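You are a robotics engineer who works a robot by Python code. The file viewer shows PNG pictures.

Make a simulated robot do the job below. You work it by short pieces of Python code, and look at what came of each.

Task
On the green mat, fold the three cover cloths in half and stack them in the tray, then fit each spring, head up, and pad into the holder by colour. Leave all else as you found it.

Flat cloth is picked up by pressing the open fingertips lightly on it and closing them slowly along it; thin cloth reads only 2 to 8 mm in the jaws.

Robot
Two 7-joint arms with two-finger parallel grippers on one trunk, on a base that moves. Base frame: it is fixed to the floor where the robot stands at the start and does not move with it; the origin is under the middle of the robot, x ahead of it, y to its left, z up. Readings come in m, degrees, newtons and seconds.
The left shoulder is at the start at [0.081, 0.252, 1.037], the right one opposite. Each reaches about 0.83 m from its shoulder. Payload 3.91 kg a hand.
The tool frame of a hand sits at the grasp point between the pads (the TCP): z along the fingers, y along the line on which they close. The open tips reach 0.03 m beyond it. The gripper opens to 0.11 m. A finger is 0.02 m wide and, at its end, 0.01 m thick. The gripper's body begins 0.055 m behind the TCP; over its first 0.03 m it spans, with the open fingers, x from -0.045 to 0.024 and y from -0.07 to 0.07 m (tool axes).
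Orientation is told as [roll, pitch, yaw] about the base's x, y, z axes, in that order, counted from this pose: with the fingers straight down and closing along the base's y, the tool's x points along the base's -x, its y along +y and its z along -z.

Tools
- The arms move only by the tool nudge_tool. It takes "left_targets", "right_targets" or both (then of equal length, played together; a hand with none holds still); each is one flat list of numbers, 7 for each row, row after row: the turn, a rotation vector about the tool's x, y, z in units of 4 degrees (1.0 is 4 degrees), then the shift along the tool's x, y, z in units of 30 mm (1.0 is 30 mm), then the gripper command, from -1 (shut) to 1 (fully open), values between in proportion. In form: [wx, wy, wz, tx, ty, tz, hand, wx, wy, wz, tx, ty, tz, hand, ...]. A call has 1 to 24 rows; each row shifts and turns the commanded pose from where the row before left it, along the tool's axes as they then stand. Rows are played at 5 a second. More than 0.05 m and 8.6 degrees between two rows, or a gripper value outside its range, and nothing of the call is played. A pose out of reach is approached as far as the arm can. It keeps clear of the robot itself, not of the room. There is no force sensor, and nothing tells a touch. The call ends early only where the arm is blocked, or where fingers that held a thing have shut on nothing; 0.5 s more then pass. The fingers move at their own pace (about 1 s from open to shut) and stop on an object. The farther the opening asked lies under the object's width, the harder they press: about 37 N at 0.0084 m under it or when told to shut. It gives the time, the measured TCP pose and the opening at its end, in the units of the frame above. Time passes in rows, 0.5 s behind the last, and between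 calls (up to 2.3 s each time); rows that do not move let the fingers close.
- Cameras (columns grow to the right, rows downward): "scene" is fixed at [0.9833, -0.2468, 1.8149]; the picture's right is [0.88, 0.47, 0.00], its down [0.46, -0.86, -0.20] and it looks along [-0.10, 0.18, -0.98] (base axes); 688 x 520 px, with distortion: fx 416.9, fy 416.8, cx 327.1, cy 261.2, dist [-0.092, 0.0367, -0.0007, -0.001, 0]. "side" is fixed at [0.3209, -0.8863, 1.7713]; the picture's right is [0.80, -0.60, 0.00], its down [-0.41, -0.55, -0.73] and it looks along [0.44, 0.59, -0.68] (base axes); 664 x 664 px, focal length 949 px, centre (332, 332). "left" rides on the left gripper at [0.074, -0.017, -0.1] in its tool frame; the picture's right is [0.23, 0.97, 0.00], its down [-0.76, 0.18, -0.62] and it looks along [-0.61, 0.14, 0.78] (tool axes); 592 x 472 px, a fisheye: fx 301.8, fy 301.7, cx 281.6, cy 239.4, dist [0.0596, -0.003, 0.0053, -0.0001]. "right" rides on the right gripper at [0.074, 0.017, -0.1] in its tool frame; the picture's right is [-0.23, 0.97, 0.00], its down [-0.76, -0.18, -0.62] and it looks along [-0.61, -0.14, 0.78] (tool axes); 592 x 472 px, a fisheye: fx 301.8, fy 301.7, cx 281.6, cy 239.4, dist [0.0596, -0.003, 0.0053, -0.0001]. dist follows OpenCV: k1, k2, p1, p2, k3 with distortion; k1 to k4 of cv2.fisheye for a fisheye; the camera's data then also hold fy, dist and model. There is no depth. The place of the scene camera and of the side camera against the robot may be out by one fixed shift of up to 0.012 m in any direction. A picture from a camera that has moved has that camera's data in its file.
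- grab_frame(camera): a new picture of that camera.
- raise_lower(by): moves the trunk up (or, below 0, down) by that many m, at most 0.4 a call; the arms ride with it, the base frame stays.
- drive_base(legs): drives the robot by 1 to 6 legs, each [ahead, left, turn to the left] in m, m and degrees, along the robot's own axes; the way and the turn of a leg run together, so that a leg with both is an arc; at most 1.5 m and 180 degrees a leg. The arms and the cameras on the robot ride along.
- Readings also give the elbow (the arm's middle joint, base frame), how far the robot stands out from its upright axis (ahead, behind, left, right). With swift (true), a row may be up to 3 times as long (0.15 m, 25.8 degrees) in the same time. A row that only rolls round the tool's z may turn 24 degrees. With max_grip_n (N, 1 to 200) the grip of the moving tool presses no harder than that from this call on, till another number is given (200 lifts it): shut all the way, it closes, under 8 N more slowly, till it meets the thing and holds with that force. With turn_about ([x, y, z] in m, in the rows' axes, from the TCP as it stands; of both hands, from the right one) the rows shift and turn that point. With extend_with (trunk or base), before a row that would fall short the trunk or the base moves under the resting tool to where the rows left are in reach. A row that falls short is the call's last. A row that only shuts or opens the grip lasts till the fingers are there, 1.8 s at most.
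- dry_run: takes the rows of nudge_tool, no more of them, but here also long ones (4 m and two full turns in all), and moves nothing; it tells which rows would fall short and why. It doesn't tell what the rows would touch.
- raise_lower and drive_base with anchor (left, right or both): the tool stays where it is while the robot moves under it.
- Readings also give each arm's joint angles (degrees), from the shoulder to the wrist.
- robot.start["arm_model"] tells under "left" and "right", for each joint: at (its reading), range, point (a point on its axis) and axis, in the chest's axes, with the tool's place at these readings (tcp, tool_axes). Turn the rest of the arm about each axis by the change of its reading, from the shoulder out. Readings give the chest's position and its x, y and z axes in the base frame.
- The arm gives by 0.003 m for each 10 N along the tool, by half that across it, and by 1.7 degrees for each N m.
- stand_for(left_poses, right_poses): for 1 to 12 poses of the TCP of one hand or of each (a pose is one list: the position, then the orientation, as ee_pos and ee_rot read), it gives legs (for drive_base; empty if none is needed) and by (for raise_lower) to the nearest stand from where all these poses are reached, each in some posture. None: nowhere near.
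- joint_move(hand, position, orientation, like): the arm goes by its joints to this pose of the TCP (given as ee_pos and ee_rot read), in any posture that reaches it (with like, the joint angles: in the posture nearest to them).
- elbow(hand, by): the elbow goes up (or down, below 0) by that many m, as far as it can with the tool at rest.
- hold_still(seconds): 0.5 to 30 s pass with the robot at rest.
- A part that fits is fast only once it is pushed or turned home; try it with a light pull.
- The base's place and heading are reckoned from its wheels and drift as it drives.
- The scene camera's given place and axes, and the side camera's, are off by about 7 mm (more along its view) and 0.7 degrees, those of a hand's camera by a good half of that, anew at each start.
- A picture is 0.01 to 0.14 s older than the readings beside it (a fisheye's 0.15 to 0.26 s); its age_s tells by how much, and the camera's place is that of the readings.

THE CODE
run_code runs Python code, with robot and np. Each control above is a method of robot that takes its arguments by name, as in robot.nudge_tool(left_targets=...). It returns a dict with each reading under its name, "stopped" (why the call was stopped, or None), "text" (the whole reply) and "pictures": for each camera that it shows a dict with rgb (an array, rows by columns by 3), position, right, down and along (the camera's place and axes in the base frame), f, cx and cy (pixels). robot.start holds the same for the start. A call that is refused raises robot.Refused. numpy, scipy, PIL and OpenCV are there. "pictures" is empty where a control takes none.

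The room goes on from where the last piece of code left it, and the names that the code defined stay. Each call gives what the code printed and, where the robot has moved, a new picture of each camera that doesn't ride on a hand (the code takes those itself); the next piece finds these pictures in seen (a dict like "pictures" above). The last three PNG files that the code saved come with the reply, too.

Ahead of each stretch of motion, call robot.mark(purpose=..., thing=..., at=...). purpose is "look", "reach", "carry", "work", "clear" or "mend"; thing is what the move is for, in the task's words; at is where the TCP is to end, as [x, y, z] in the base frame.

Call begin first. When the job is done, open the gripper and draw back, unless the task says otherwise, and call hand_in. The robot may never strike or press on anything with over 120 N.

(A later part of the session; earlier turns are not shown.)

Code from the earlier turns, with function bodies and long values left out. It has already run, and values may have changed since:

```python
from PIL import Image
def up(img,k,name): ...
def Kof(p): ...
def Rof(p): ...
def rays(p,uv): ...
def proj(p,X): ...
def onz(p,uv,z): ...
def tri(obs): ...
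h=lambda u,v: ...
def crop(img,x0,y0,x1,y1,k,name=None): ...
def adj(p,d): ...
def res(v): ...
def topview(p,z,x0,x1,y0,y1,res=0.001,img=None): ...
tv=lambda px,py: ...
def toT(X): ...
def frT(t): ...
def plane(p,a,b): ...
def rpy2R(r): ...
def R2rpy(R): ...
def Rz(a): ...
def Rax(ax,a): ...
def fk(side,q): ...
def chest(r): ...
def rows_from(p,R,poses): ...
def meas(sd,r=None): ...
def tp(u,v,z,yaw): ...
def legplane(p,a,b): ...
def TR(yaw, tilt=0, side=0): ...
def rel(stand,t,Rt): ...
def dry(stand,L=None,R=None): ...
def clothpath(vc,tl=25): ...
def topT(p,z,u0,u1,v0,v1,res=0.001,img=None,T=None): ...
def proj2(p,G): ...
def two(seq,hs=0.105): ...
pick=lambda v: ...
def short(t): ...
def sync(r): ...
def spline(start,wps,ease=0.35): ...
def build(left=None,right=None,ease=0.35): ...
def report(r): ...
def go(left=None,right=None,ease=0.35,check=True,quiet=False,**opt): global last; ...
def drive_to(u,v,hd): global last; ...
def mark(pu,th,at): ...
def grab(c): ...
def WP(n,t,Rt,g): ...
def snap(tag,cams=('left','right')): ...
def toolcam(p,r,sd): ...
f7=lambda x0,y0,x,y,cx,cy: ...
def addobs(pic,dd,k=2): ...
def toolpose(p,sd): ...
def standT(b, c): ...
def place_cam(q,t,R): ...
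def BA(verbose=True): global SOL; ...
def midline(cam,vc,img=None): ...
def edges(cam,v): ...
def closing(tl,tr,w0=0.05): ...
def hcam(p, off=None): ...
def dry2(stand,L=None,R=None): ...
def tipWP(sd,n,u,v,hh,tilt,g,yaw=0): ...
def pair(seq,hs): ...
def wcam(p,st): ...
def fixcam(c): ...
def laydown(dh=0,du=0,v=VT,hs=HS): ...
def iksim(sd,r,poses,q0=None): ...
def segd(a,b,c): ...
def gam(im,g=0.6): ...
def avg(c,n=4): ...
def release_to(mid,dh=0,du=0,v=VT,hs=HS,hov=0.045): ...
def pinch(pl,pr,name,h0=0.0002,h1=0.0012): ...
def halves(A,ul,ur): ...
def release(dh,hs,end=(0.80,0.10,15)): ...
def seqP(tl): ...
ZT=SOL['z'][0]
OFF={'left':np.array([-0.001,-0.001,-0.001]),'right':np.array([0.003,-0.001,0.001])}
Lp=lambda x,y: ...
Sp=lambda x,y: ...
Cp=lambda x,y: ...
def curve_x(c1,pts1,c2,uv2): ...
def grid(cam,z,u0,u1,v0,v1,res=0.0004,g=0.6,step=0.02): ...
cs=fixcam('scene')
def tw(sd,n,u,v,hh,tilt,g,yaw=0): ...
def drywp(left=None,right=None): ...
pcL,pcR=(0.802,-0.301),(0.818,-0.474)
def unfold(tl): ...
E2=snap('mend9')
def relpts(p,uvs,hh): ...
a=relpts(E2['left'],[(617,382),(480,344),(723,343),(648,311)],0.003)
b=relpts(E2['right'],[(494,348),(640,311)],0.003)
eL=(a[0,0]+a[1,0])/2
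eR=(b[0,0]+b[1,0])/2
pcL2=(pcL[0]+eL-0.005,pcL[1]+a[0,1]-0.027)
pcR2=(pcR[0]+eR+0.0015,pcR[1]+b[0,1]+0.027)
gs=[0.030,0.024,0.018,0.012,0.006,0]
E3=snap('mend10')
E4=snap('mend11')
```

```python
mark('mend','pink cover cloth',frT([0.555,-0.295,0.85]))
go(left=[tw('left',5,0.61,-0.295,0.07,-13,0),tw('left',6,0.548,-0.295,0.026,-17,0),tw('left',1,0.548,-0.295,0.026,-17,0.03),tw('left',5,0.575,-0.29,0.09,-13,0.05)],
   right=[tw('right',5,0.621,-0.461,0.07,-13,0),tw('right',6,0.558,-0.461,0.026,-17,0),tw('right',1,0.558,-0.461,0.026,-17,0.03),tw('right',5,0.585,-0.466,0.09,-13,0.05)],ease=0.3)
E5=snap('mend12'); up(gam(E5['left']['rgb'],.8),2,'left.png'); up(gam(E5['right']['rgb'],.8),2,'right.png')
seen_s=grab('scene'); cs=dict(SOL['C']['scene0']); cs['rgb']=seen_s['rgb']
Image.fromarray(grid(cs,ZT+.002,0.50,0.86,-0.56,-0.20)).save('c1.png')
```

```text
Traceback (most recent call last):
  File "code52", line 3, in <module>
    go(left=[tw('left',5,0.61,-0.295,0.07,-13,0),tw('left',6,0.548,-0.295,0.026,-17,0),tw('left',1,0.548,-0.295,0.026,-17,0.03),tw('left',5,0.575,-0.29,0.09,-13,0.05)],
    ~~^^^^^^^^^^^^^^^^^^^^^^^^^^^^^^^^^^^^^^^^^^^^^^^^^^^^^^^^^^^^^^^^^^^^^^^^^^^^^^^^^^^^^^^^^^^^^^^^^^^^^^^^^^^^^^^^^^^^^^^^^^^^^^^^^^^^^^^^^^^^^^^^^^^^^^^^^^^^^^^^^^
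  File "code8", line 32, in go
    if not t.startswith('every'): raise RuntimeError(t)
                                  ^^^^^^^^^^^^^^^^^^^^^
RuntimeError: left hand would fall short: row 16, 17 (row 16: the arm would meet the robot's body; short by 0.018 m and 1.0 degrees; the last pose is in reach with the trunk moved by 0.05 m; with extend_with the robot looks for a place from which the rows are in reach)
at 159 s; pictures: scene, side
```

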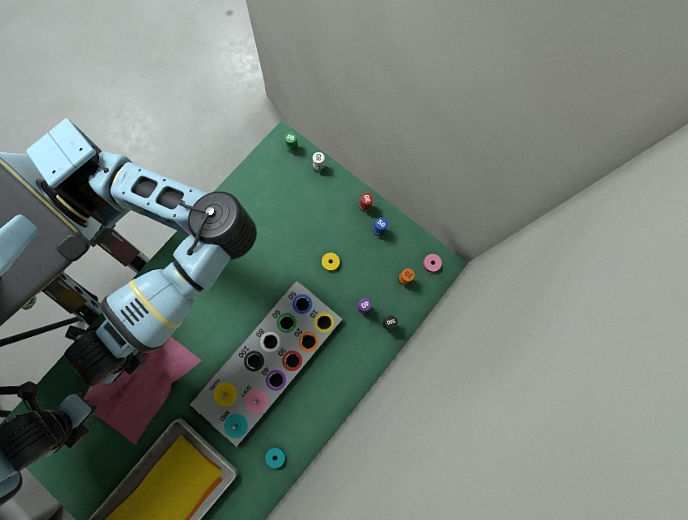

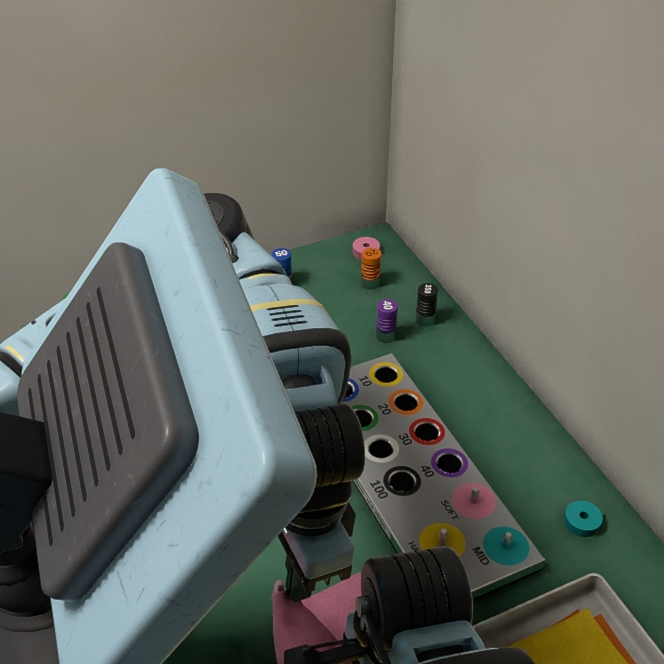

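```python
go(left=[tw('left',5,0.61,-0.295,0.068,-17,0),tw('left',6,0.548,-0.295,0.026,-22,0),tw('left',1,0.548,-0.295,0.026,-22,0.03),tw('left',2,0.561,-0.295,0.052,-21,0.04),tw('left',4,0.625,-0.29,0.08,-13,0.05)],
   right=[tw('right',5,0.621,-0.461,0.068,-17,0),tw('right',6,0.558,-0.461,0.026,-22,0),tw('right',1,0.558,-0.461,0.026,-22,0.03),tw('right',2,0.571,-0.461,0.052,-21,0.04),tw('right',4,0.635,-0.466,0.08,-13,0.05)],ease=0.3)
E5=snap('mend12'); up(gam(E5['left']['rgb'],.8),2,'left.png'); up(gam(E5['right']['rgb'],.8),2,'right.png')
seen_s=grab('scene'); cs=dict(SOL['C']['scene0']); cs['rgb']=seen_s['rgb']
Image.fromarray(grid(cs,ZT+.002,0.50,0.86,-0.56,-0.20)).save('c1.png')
```

```text
t 162.9 stopped None base [0.2399, -0.3765, -17.8] chest [0.3024, -0.3974, 1.051]
  left T [ 0.6325 -0.2887  0.9088] rot [-0.2, 13.0, -11.9] err mm [-0.3  0.3  0.5] deg 0.22 w 0.0502 elb [0.735 0.014 1.103] q [135.3, 26.6, -90.6, 127.8, -66.3, 83.5, -74.4]
  right T [ 0.6388 -0.4656  0.9068] rot [-0.3, 13.1, -11.9] err mm [ 0.  -0.6  0.5] deg 0.33 w 0.0508 elb [ 0.639 -0.77   1.088] q [133.0, 34.6, -89.5, 127.8, -67.2, 90.6, -92.4]
at 163 s; pictures: scene, side, left.png, right.png, c1.png
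```

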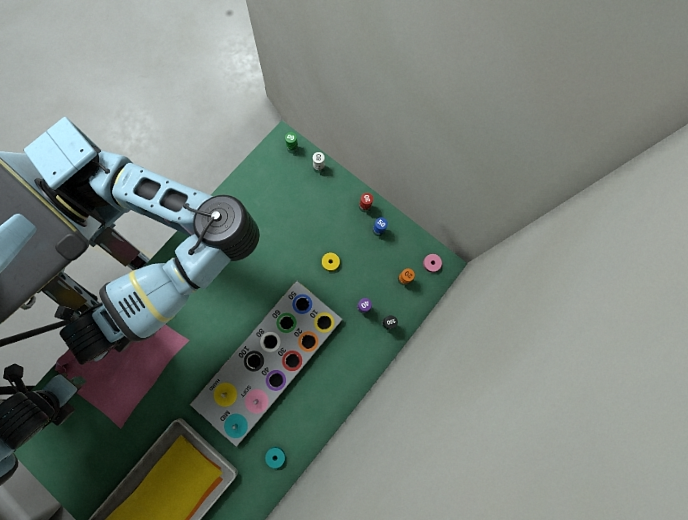

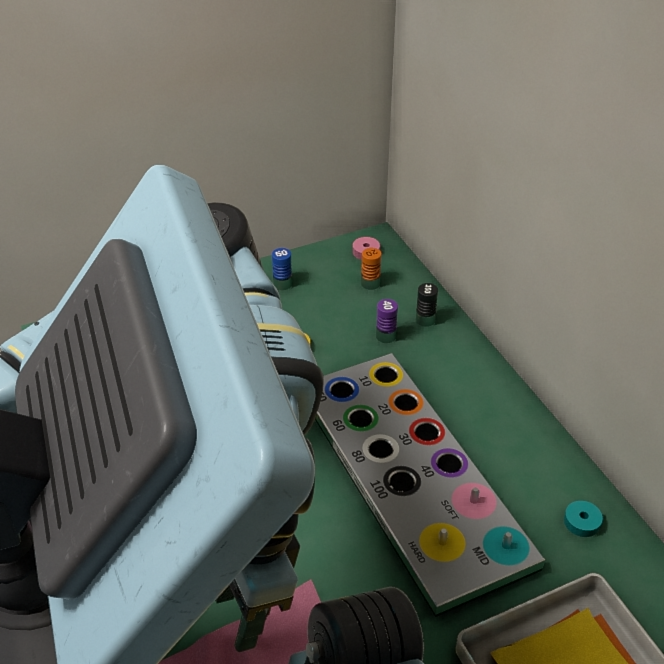

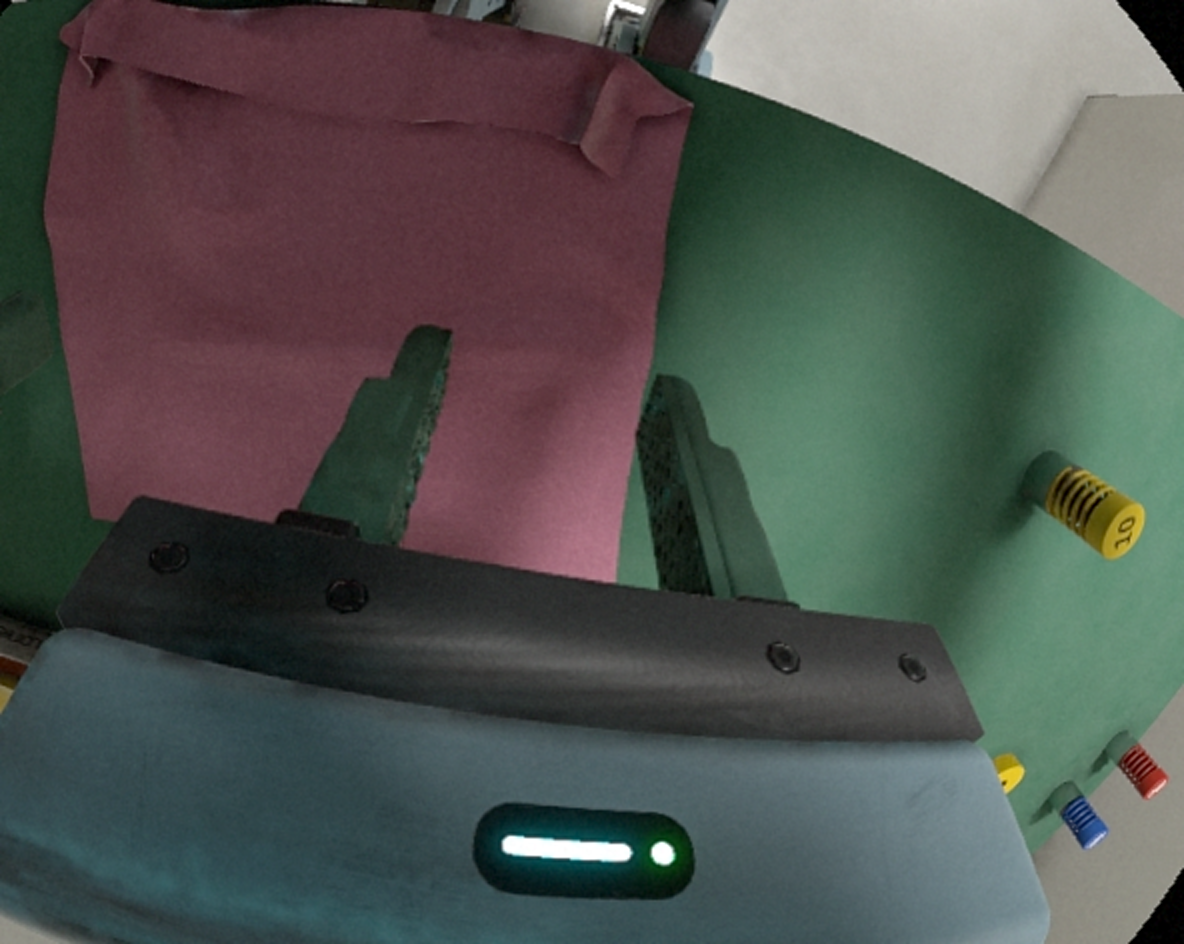

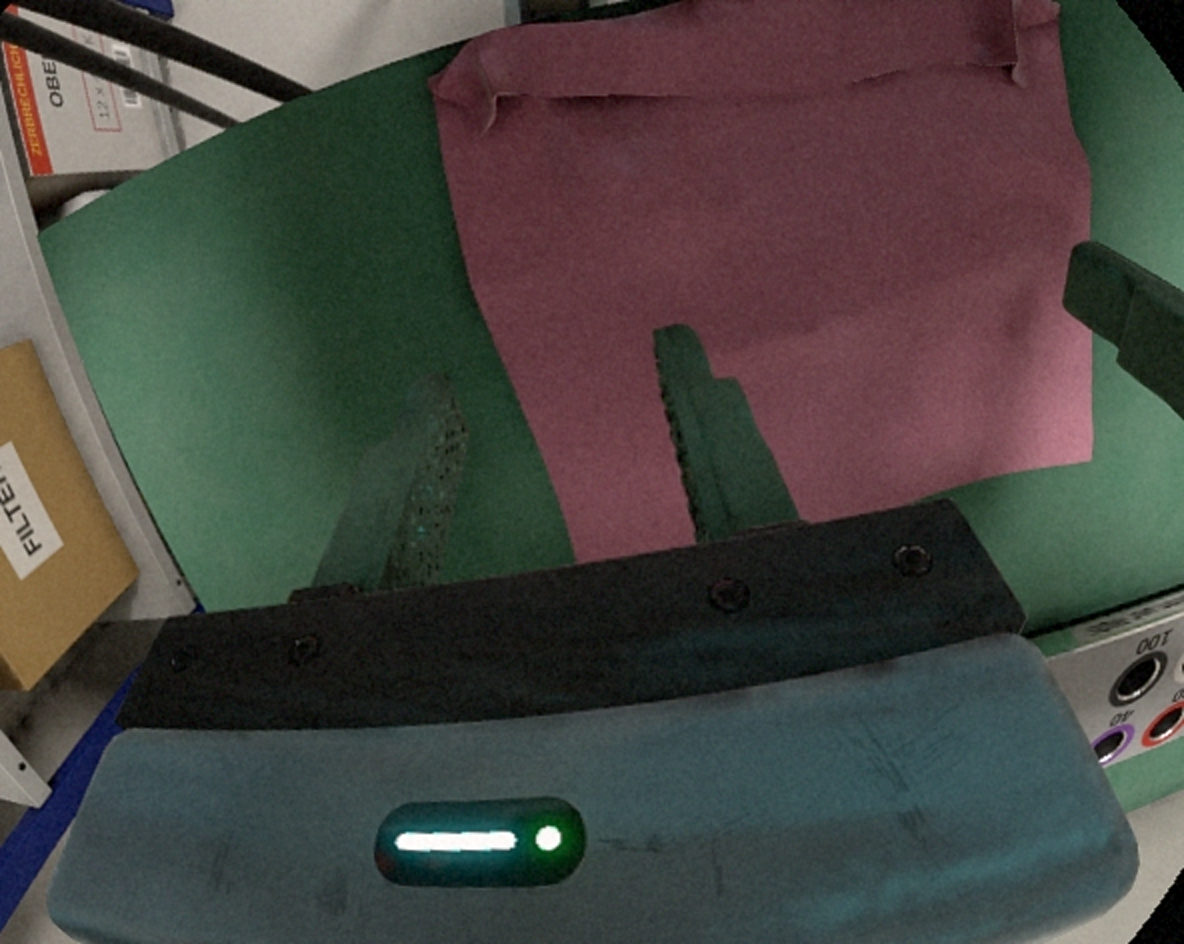

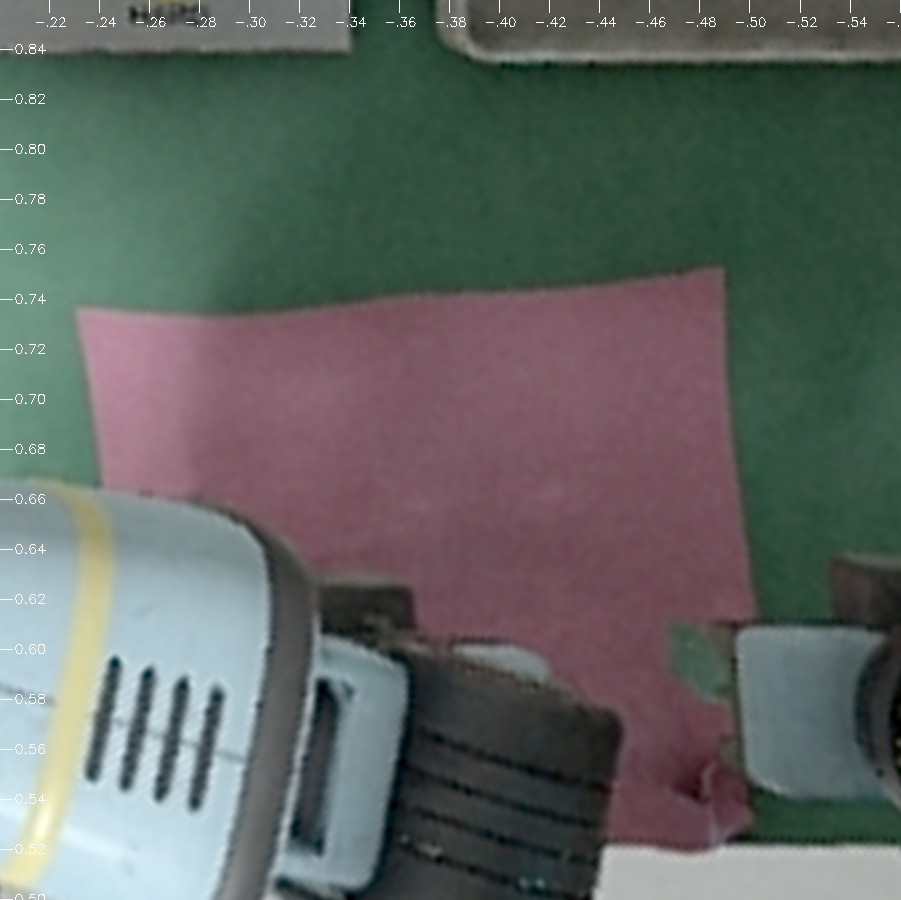

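```python
cl,cr=wcam(E5['left'],3),wcam(E5['right'],3)
Image.fromarray(np.hstack([grid(cl,ZT+.002,0.49,0.79,-0.53,-0.21,res=0.0005),grid(cr,ZT+.002,0.49,0.79,-0.53,-0.21,res=0.0005)])).save('c1.png')
def seqM(uL,vL,uR,vR):
    yaw=np.degrees(np.arctan2(-(uL-uR),vL-vR))
    L=[tipWP('left',1,uL+0.03,vL,0.06,0,0.05,yaw),tipWP('left',1,uL,vL,0.02,0,0.05,yaw),tipWP('left',1,uL,vL,0,0,0.05,yaw),tipWP('left',1,uL+0.01,vL,0.04,0,0.05,yaw),tipWP('left',1,uL+0.08,vL,0.16,0,0.05,yaw)]
    R=[tipWP('right',1,uR+0.03,vR,0.06,0,0.05,yaw),tipWP('right',1,uR,vR,0.02,0,0.05,yaw),tipWP('right',1,uR,vR,0,0,0.05,yaw),tipWP('right',1,uR+0.01,vR,0.04,0,0.05,yaw),tipWP('right',1,uR+0.08,vR,0.16,0,0.05,yaw)]
    return L,R
print(drywp(*seqM(0.607,-0.277,0.6225,-0.47)))
for st in[(0.27,-0.3185,-5.85),(0.25,-0.3185,-5.85),(0.255,-0.31,-3),(0.24,-0.31,-8)]:
    print(st,dry2(st,[([0.63,-0.277,0.9],TR(94)),([0.607,-0.277,0.828],TR(94)),([0.62,-0.277,0.9],TR(94)),([0.67,-0.277,1.0],TR(94))],[([0.645,-0.47,0.9],TR(-86)),([0.6225,-0.47,0.828],TR(-86)),([0.635,-0.47,0.9],TR(-86)),([0.685,-0.47,1.0],TR(-86))]))
```

```text
OK
(0.27, -0.3185, -5.85) OK
(0.25, -0.3185, -5.85) OK
(0.255, -0.31, -3) OK
(0.24, -0.31, -8) OK
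at 163 s; pictures: scene, side, c1.png
```

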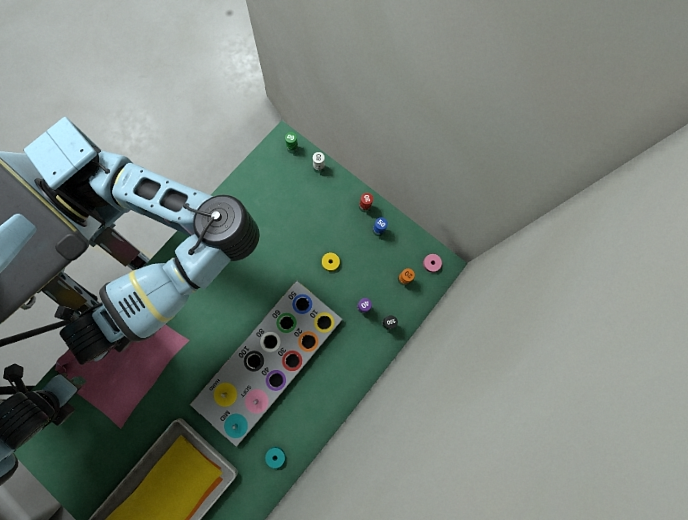

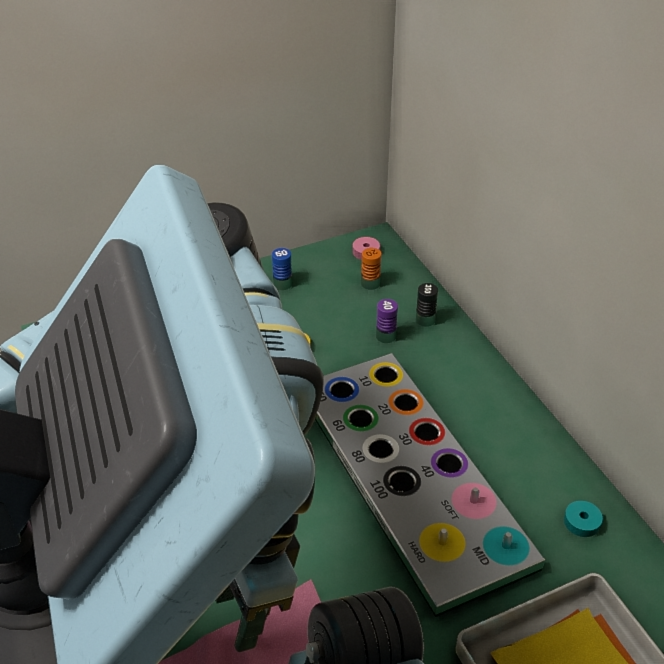

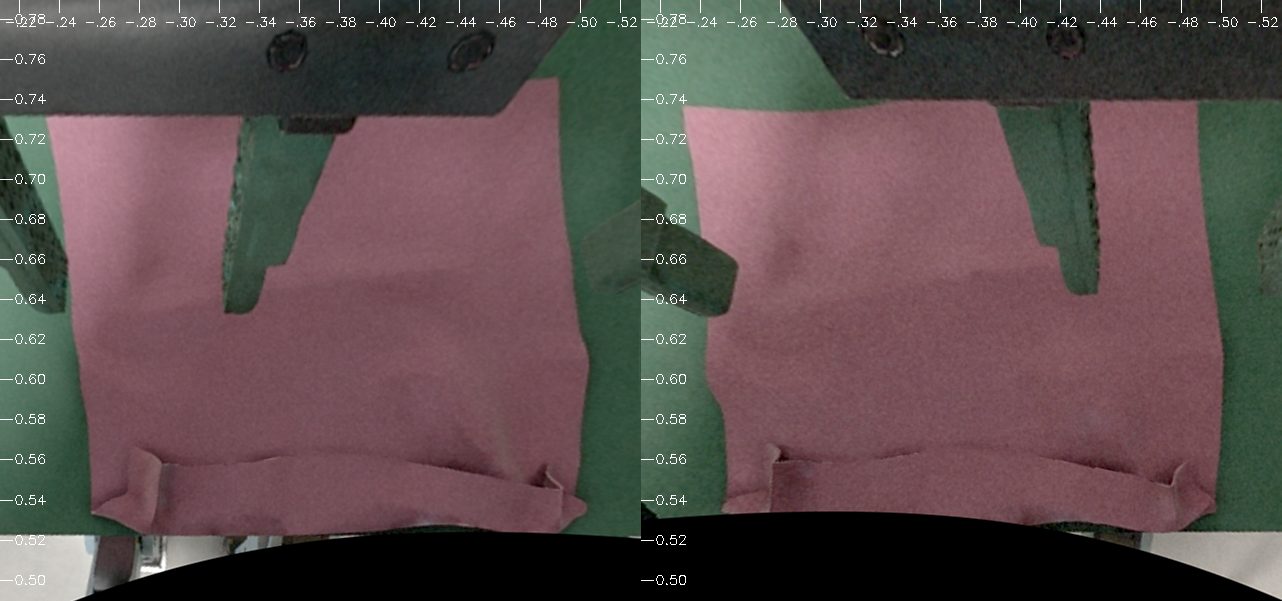

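```python
mL,mR=(0.607,-0.278),(0.6215,-0.472); yawM=np.degrees(np.arctan2(-(mL[0]-mR[0]),mL[1]-mR[1])); print(yawM)
mark('mend','pink cover cloth',frT([*mL,0.865]))
go(left=[tw('left',8,0.63,-0.277,0.065,-6,0.05,50),tipWP('left',8,*mL,0.035,0,0.05,yawM)],right=[tw('right',8,0.642,-0.474,0.065,-6,0.05,-45),tipWP('right',8,*mR,0.035,0,0.05,yawM)],ease=0.7)
E6=snap('mend13'); up(gam(E6['left']['rgb'],.8),2,'left.png'); up(gam(E6['right']['rgb'],.8),2,'right.png')
```

```text
4.274468692884255
t 166.6 stopped None base [0.2399, -0.3765, -17.8] chest [0.3025, -0.3978, 1.0491]
  left T [ 0.6078 -0.2775  0.8641] rot [-0.1, 0.1, 82.6] err mm [-0.2 -0.5 -0. ] deg 0.31 w 0.0502 elb [ 0.724 -0.011  1.16 ] q [147.5, 21.5, -105.9, 140.4, -80.6, 69.0, 34.2]
  right T [ 0.6179 -0.4718  0.862 ] rot [0.3, 0.2, -97.7] err mm [-0.6 -0.8 -0.1] deg 0.36 w 0.0508 elb [ 0.631 -0.775  1.111] q [139.6, 35.6, -102.0, 141.4, -84.1, 78.1, 4.0]
at 167 s; pictures: scene, side, left.png, right.png
```

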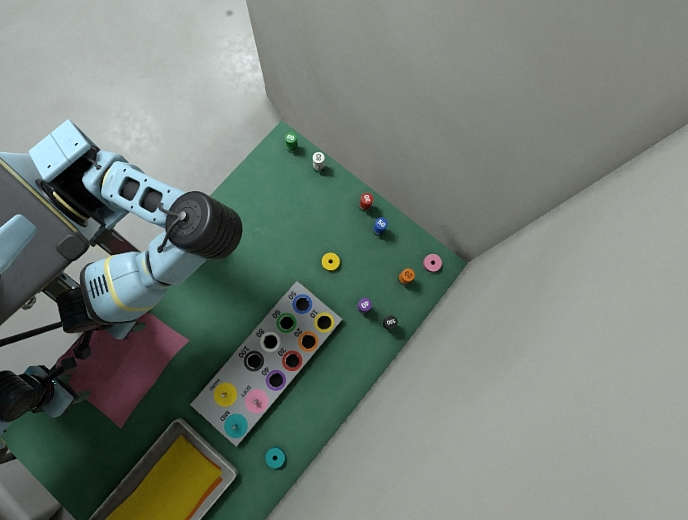

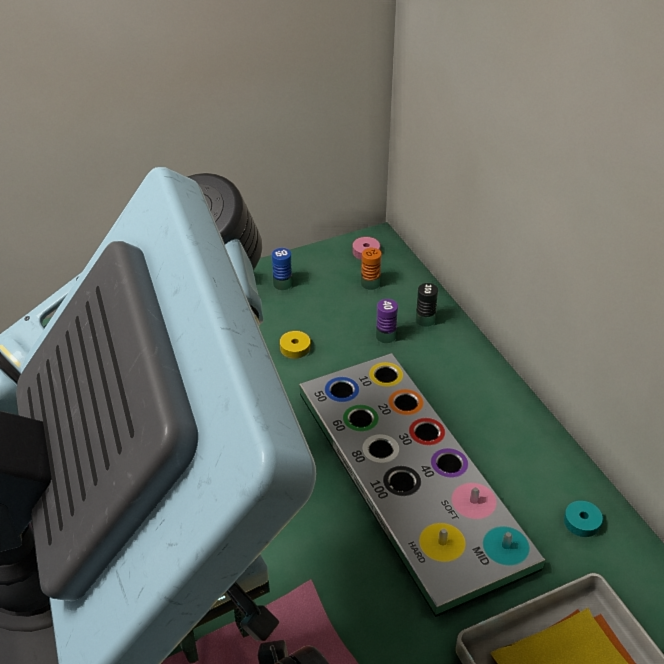

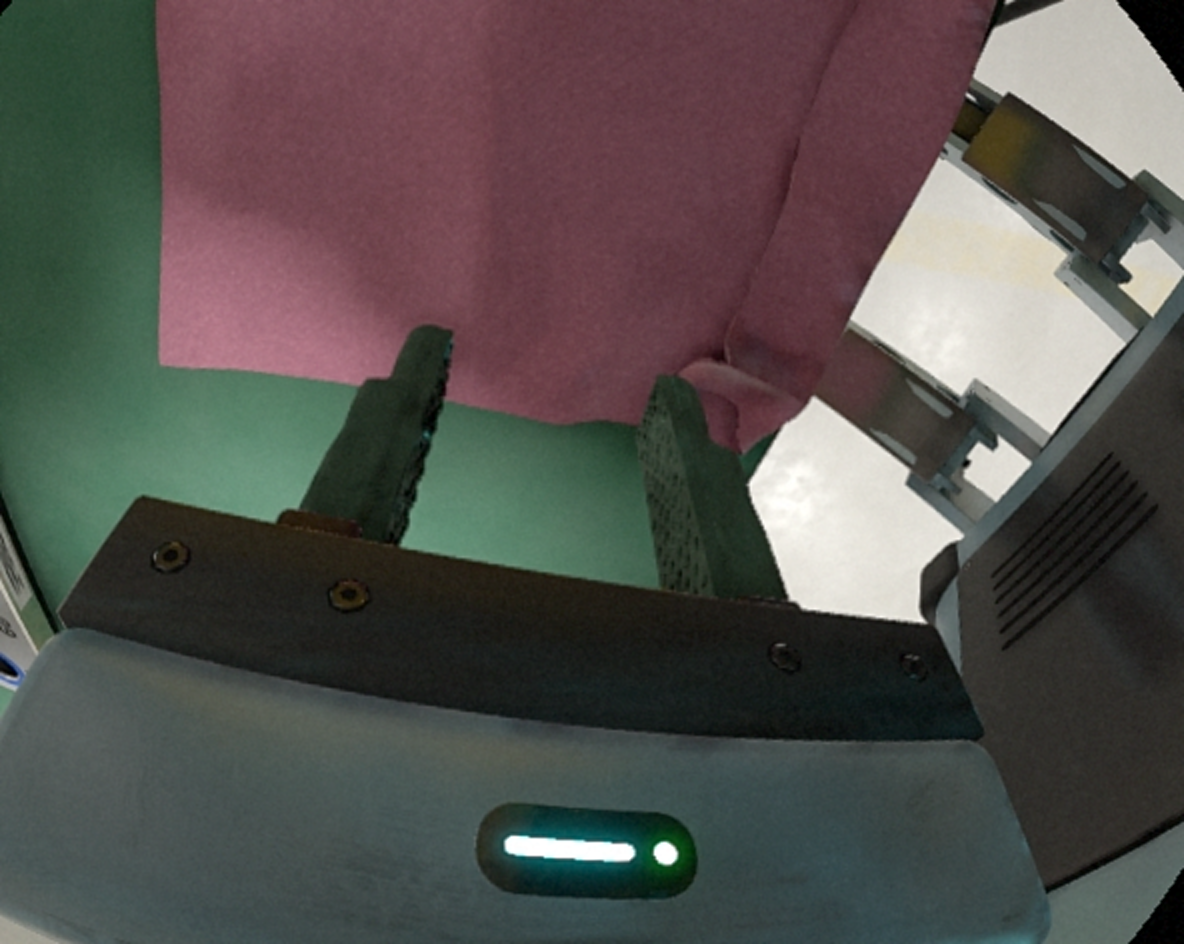

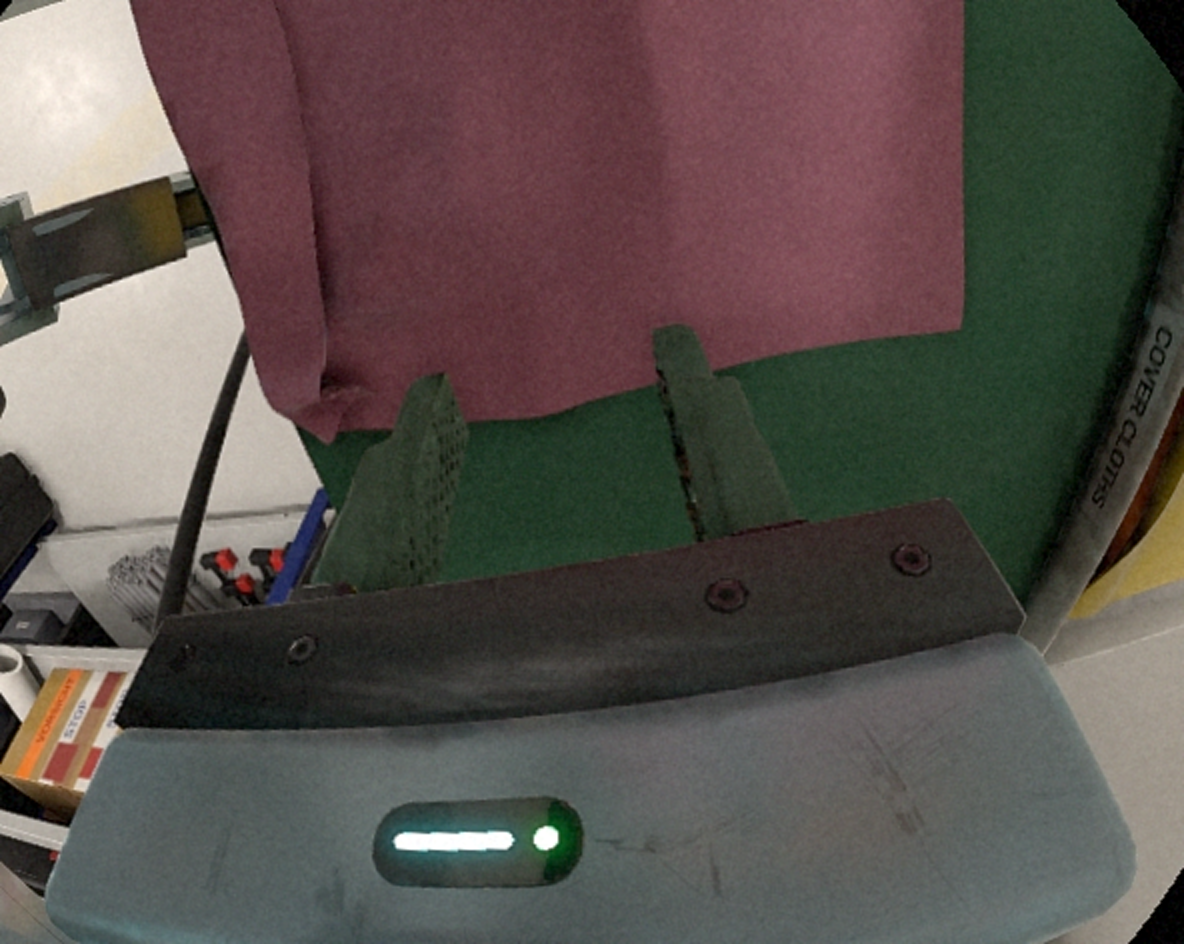

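```python
def toolrel(p,uvs,hh):
    c=hcam(p); sd=p['cam']; X=onz(c,[h(*a) for a in uvs],ZT+hh-OFF[sd][2]); return ((X-c['t'])@c['R'])[:,:2]
a=toolrel(E6['left'],[(160,365),(560,424)],0.002); b=toolrel(E6['right'],[(961,329),(545,417)],0.002); print(a.round(4),b.round(4))
dl=-a[0,1]-0.129; dr=b[0,1]-0.129; print(dl,dr); assert abs(dl)<0.008 and abs(dr)<0.008
mL2=(mL[0]+dl,mL[1]); mR2=(mR[0]+dr,mR[1]); yawM=np.degrees(np.arctan2(-(mL2[0]-mR2[0]),mL2[1]-mR2[1]))
W={sd:[tipWP(sd,4,*p,0.009,0,0.05,yawM),tipWP(sd,3,*p,-0.001,0,0.05,yawM)] for sd,p in(('left',mL2),('right',mR2))}
go(**W)
gs=list(np.linspace(0.05,0.014,9)[1:])+[0.007,0]
go(**{sd:[tipWP(sd,1,*p,-0.0003,0,g,yawM) for g in gs] for sd,p in(('left',mL2),('right',mR2))})
E7=snap('mend14'); up(gam(E7['left']['rgb'],.8),2,'left.png'); up(gam(E7['right']['rgb'],.8),2,'right.png')
```

```text
[[-0.037  -0.1291]
 [-0.0319  0.0103]] [[-0.0243  0.1319]
 [-0.0296 -0.0109]]
8.203365295489373e-05 0.0028726805752941065
t 168.4 stopped None base [0.2399, -0.3765, -17.8] chest [0.3022, -0.3977, 1.0486]
  left T [ 0.6074 -0.2768  0.8314] rot [0.1, 0.1, 83.3] err mm [-0.7  0.2  3.3] deg 0.21 w 0.05 elb [ 0.732 -0.021  1.14 ] q [144.2, 20.0, -110.6, 140.3, -87.3, 66.8, 37.1]
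  right T [ 0.6201 -0.4716  0.8304] rot [-0.3, 0.2, -96.7] err mm [-1.3 -0.6  4.3] deg 0.39 w 0.0481 elb [ 0.638 -0.772  1.093] q [136.5, 34.6, -106.4, 140.6, -89.8, 76.0, 3.5]
t 177.2 stopped None base [0.2399, -0.3765, -17.8] chest [0.3017, -0.3976, 1.0485]
  left T [ 0.6062 -0.2771  0.8314] rot [0.1, -0.2, 83.4] err mm [-1.9 -0.1  2.6] deg 0.34 w 0.0086 elb [ 0.733 -0.022  1.14 ] q [144.1, 19.7, -110.5, 140.2, -87.1, 67.0, 37.4]
  right T [ 0.6182 -0.4716  0.8301] rot [-0.2, 0.1, -96.9] err mm [-3.1 -0.6  3.3] deg 0.23 w 0.0071 elb [ 0.639 -0.771  1.093] q [136.4, 34.6, -106.2, 140.8, -90.1, 76.2, 4.1]
at 177 s; pictures: scene, side, left.png, right.png
```

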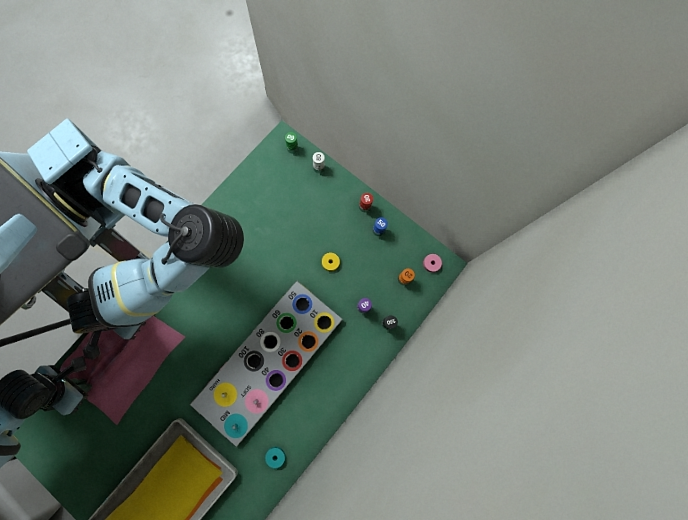

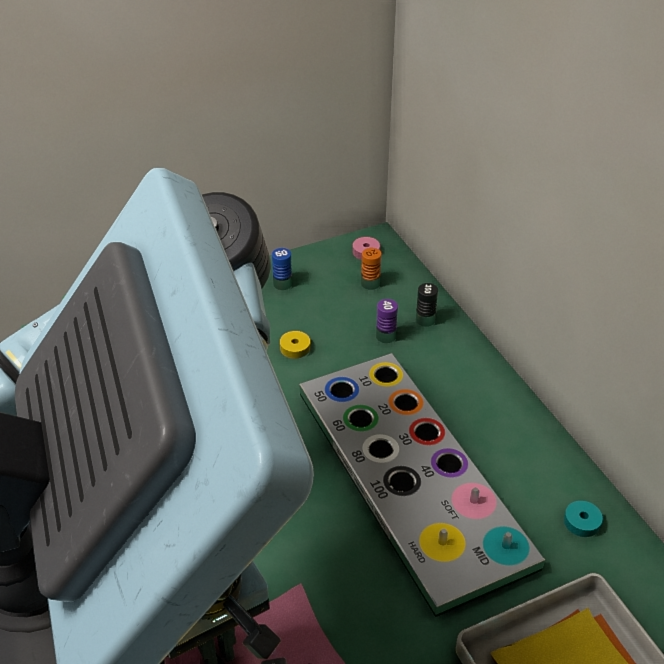

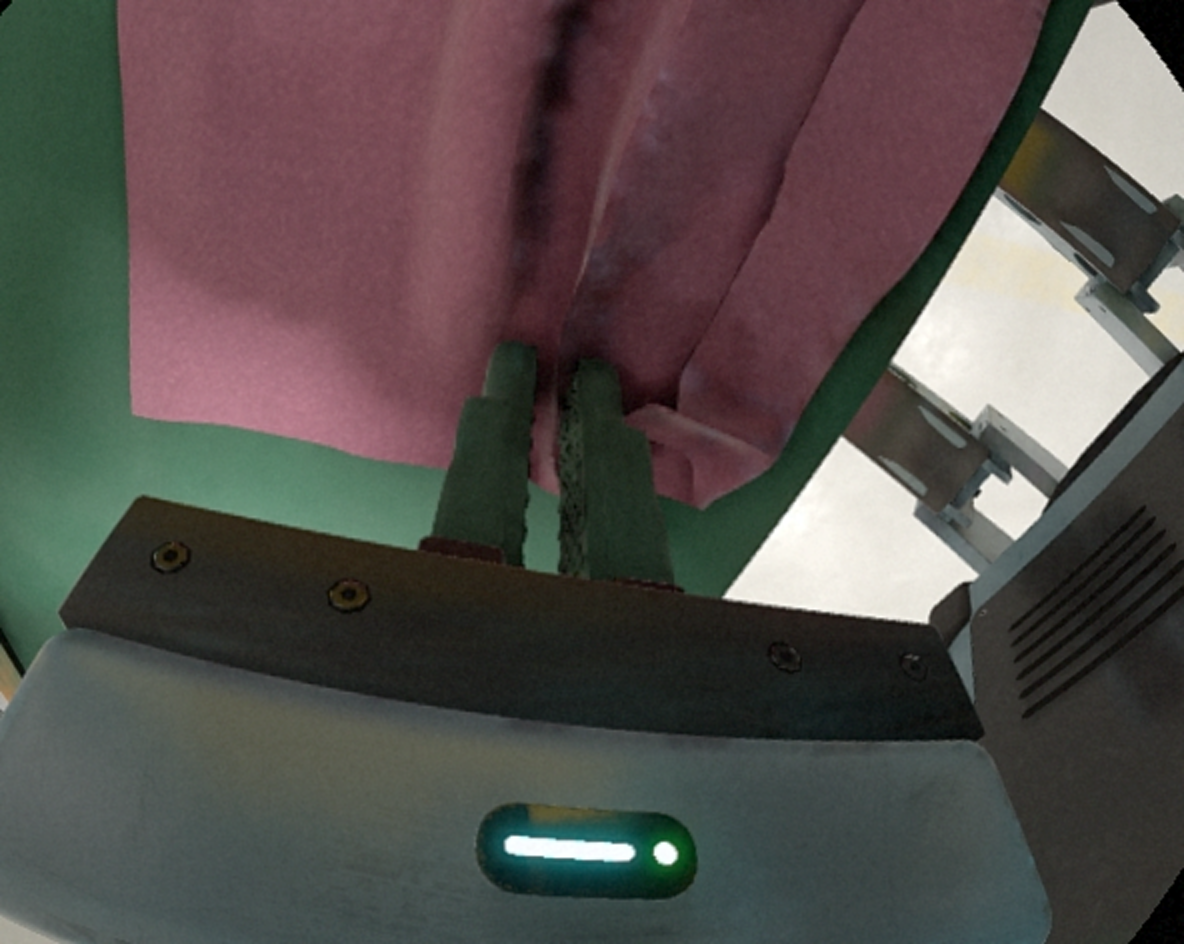

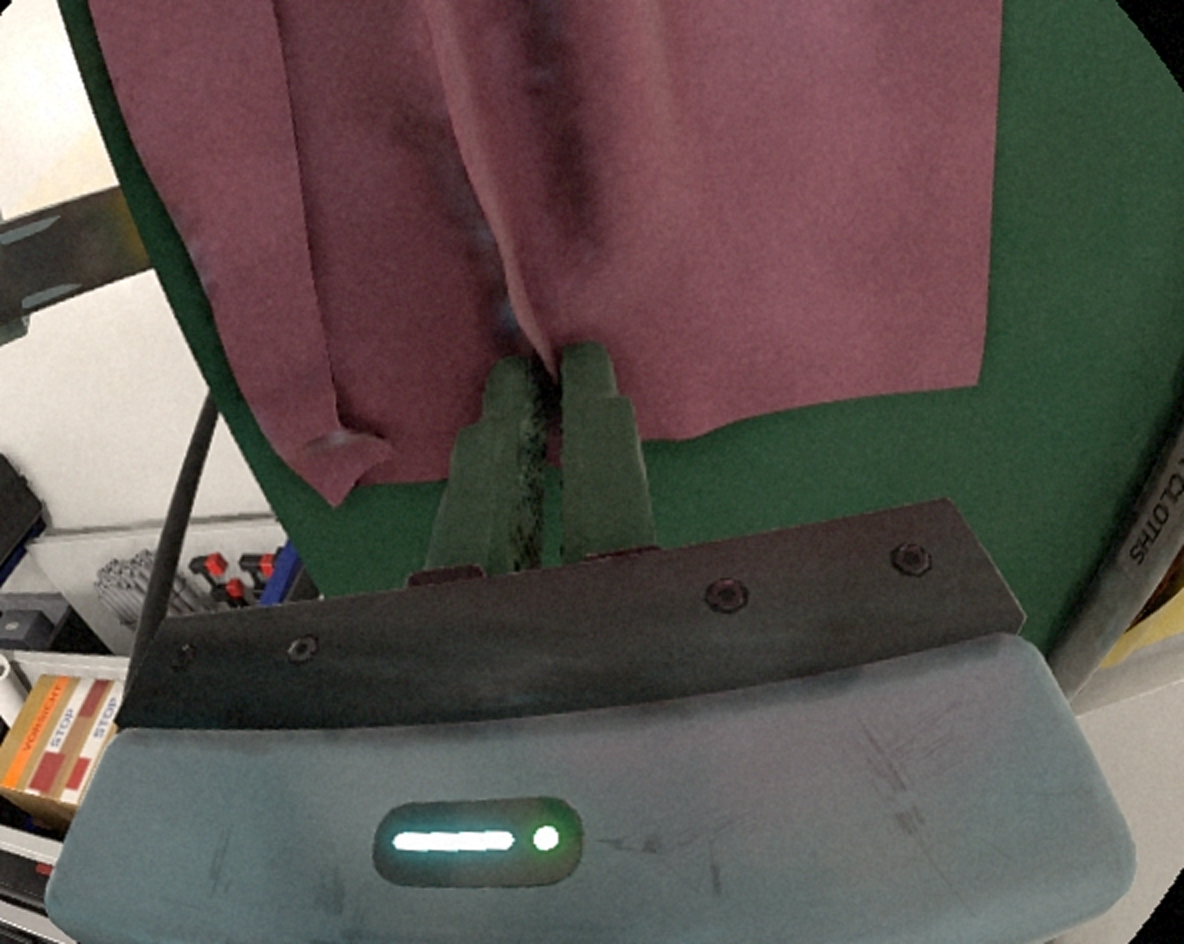

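```python
halves(E7,[(132,415)],[(978,385)])
cM=(np.array(mL2)+mR2)/2; hsM=np.linalg.norm(np.array(mL2)-mR2)/2-0.0005; print(cM,hsM)
mark('work','pink cover cloth',frT([0.70,cM[1]+hsM,0.995]))
go(**pair([(2,cM[0]-0.001,cM[1],0.003,0,0,yawM),(3,cM[0]+0.004,cM[1],0.03,0,0,yawM),(9,0.70,cM[1]-0.01,0.168,3,0,2)],hsM),ease=0.3)
E8=snap('mend15'); up(gam(E8['left']['rgb'],.8),2,'left.png'); up(gam(E8['right']['rgb'],.8),2,'right.png')
crop(gam(grab('scene')['rgb'],0.6),50,290,210,470,6,'c3.png');
```

```text
left [[-34.6, -119.7]]
right [[-24.1, 118.2]]
[ 0.61572736 -0.375     ] 0.09688450399189927
t 180.5 stopped None base [0.2399, -0.3765, -17.8] chest [0.3029, -0.398, 1.0478]
  left T [ 0.696  -0.2876  0.9973] rot [-2.9, -0.1, 80.1] err mm [-0.  -0.4  0.2] deg 0.15 w 0.0021 elb [0.706 0.02  1.179] q [151.0, 27.1, -89.5, 120.2, -65.3, 89.6, 10.7]
  right T [ 0.6978 -0.4811  0.9955] rot [3.0, -0.3, -99.8] err mm [-1.  -0.3  0.4] deg 0.34 w 0.0021 elb [ 0.605 -0.777  1.168] q [151.3, 36.6, -91.9, 121.8, -66.5, 90.5, -12.7]
at 182 s; pictures: scene, side, left.png, right.png, c3.png
```

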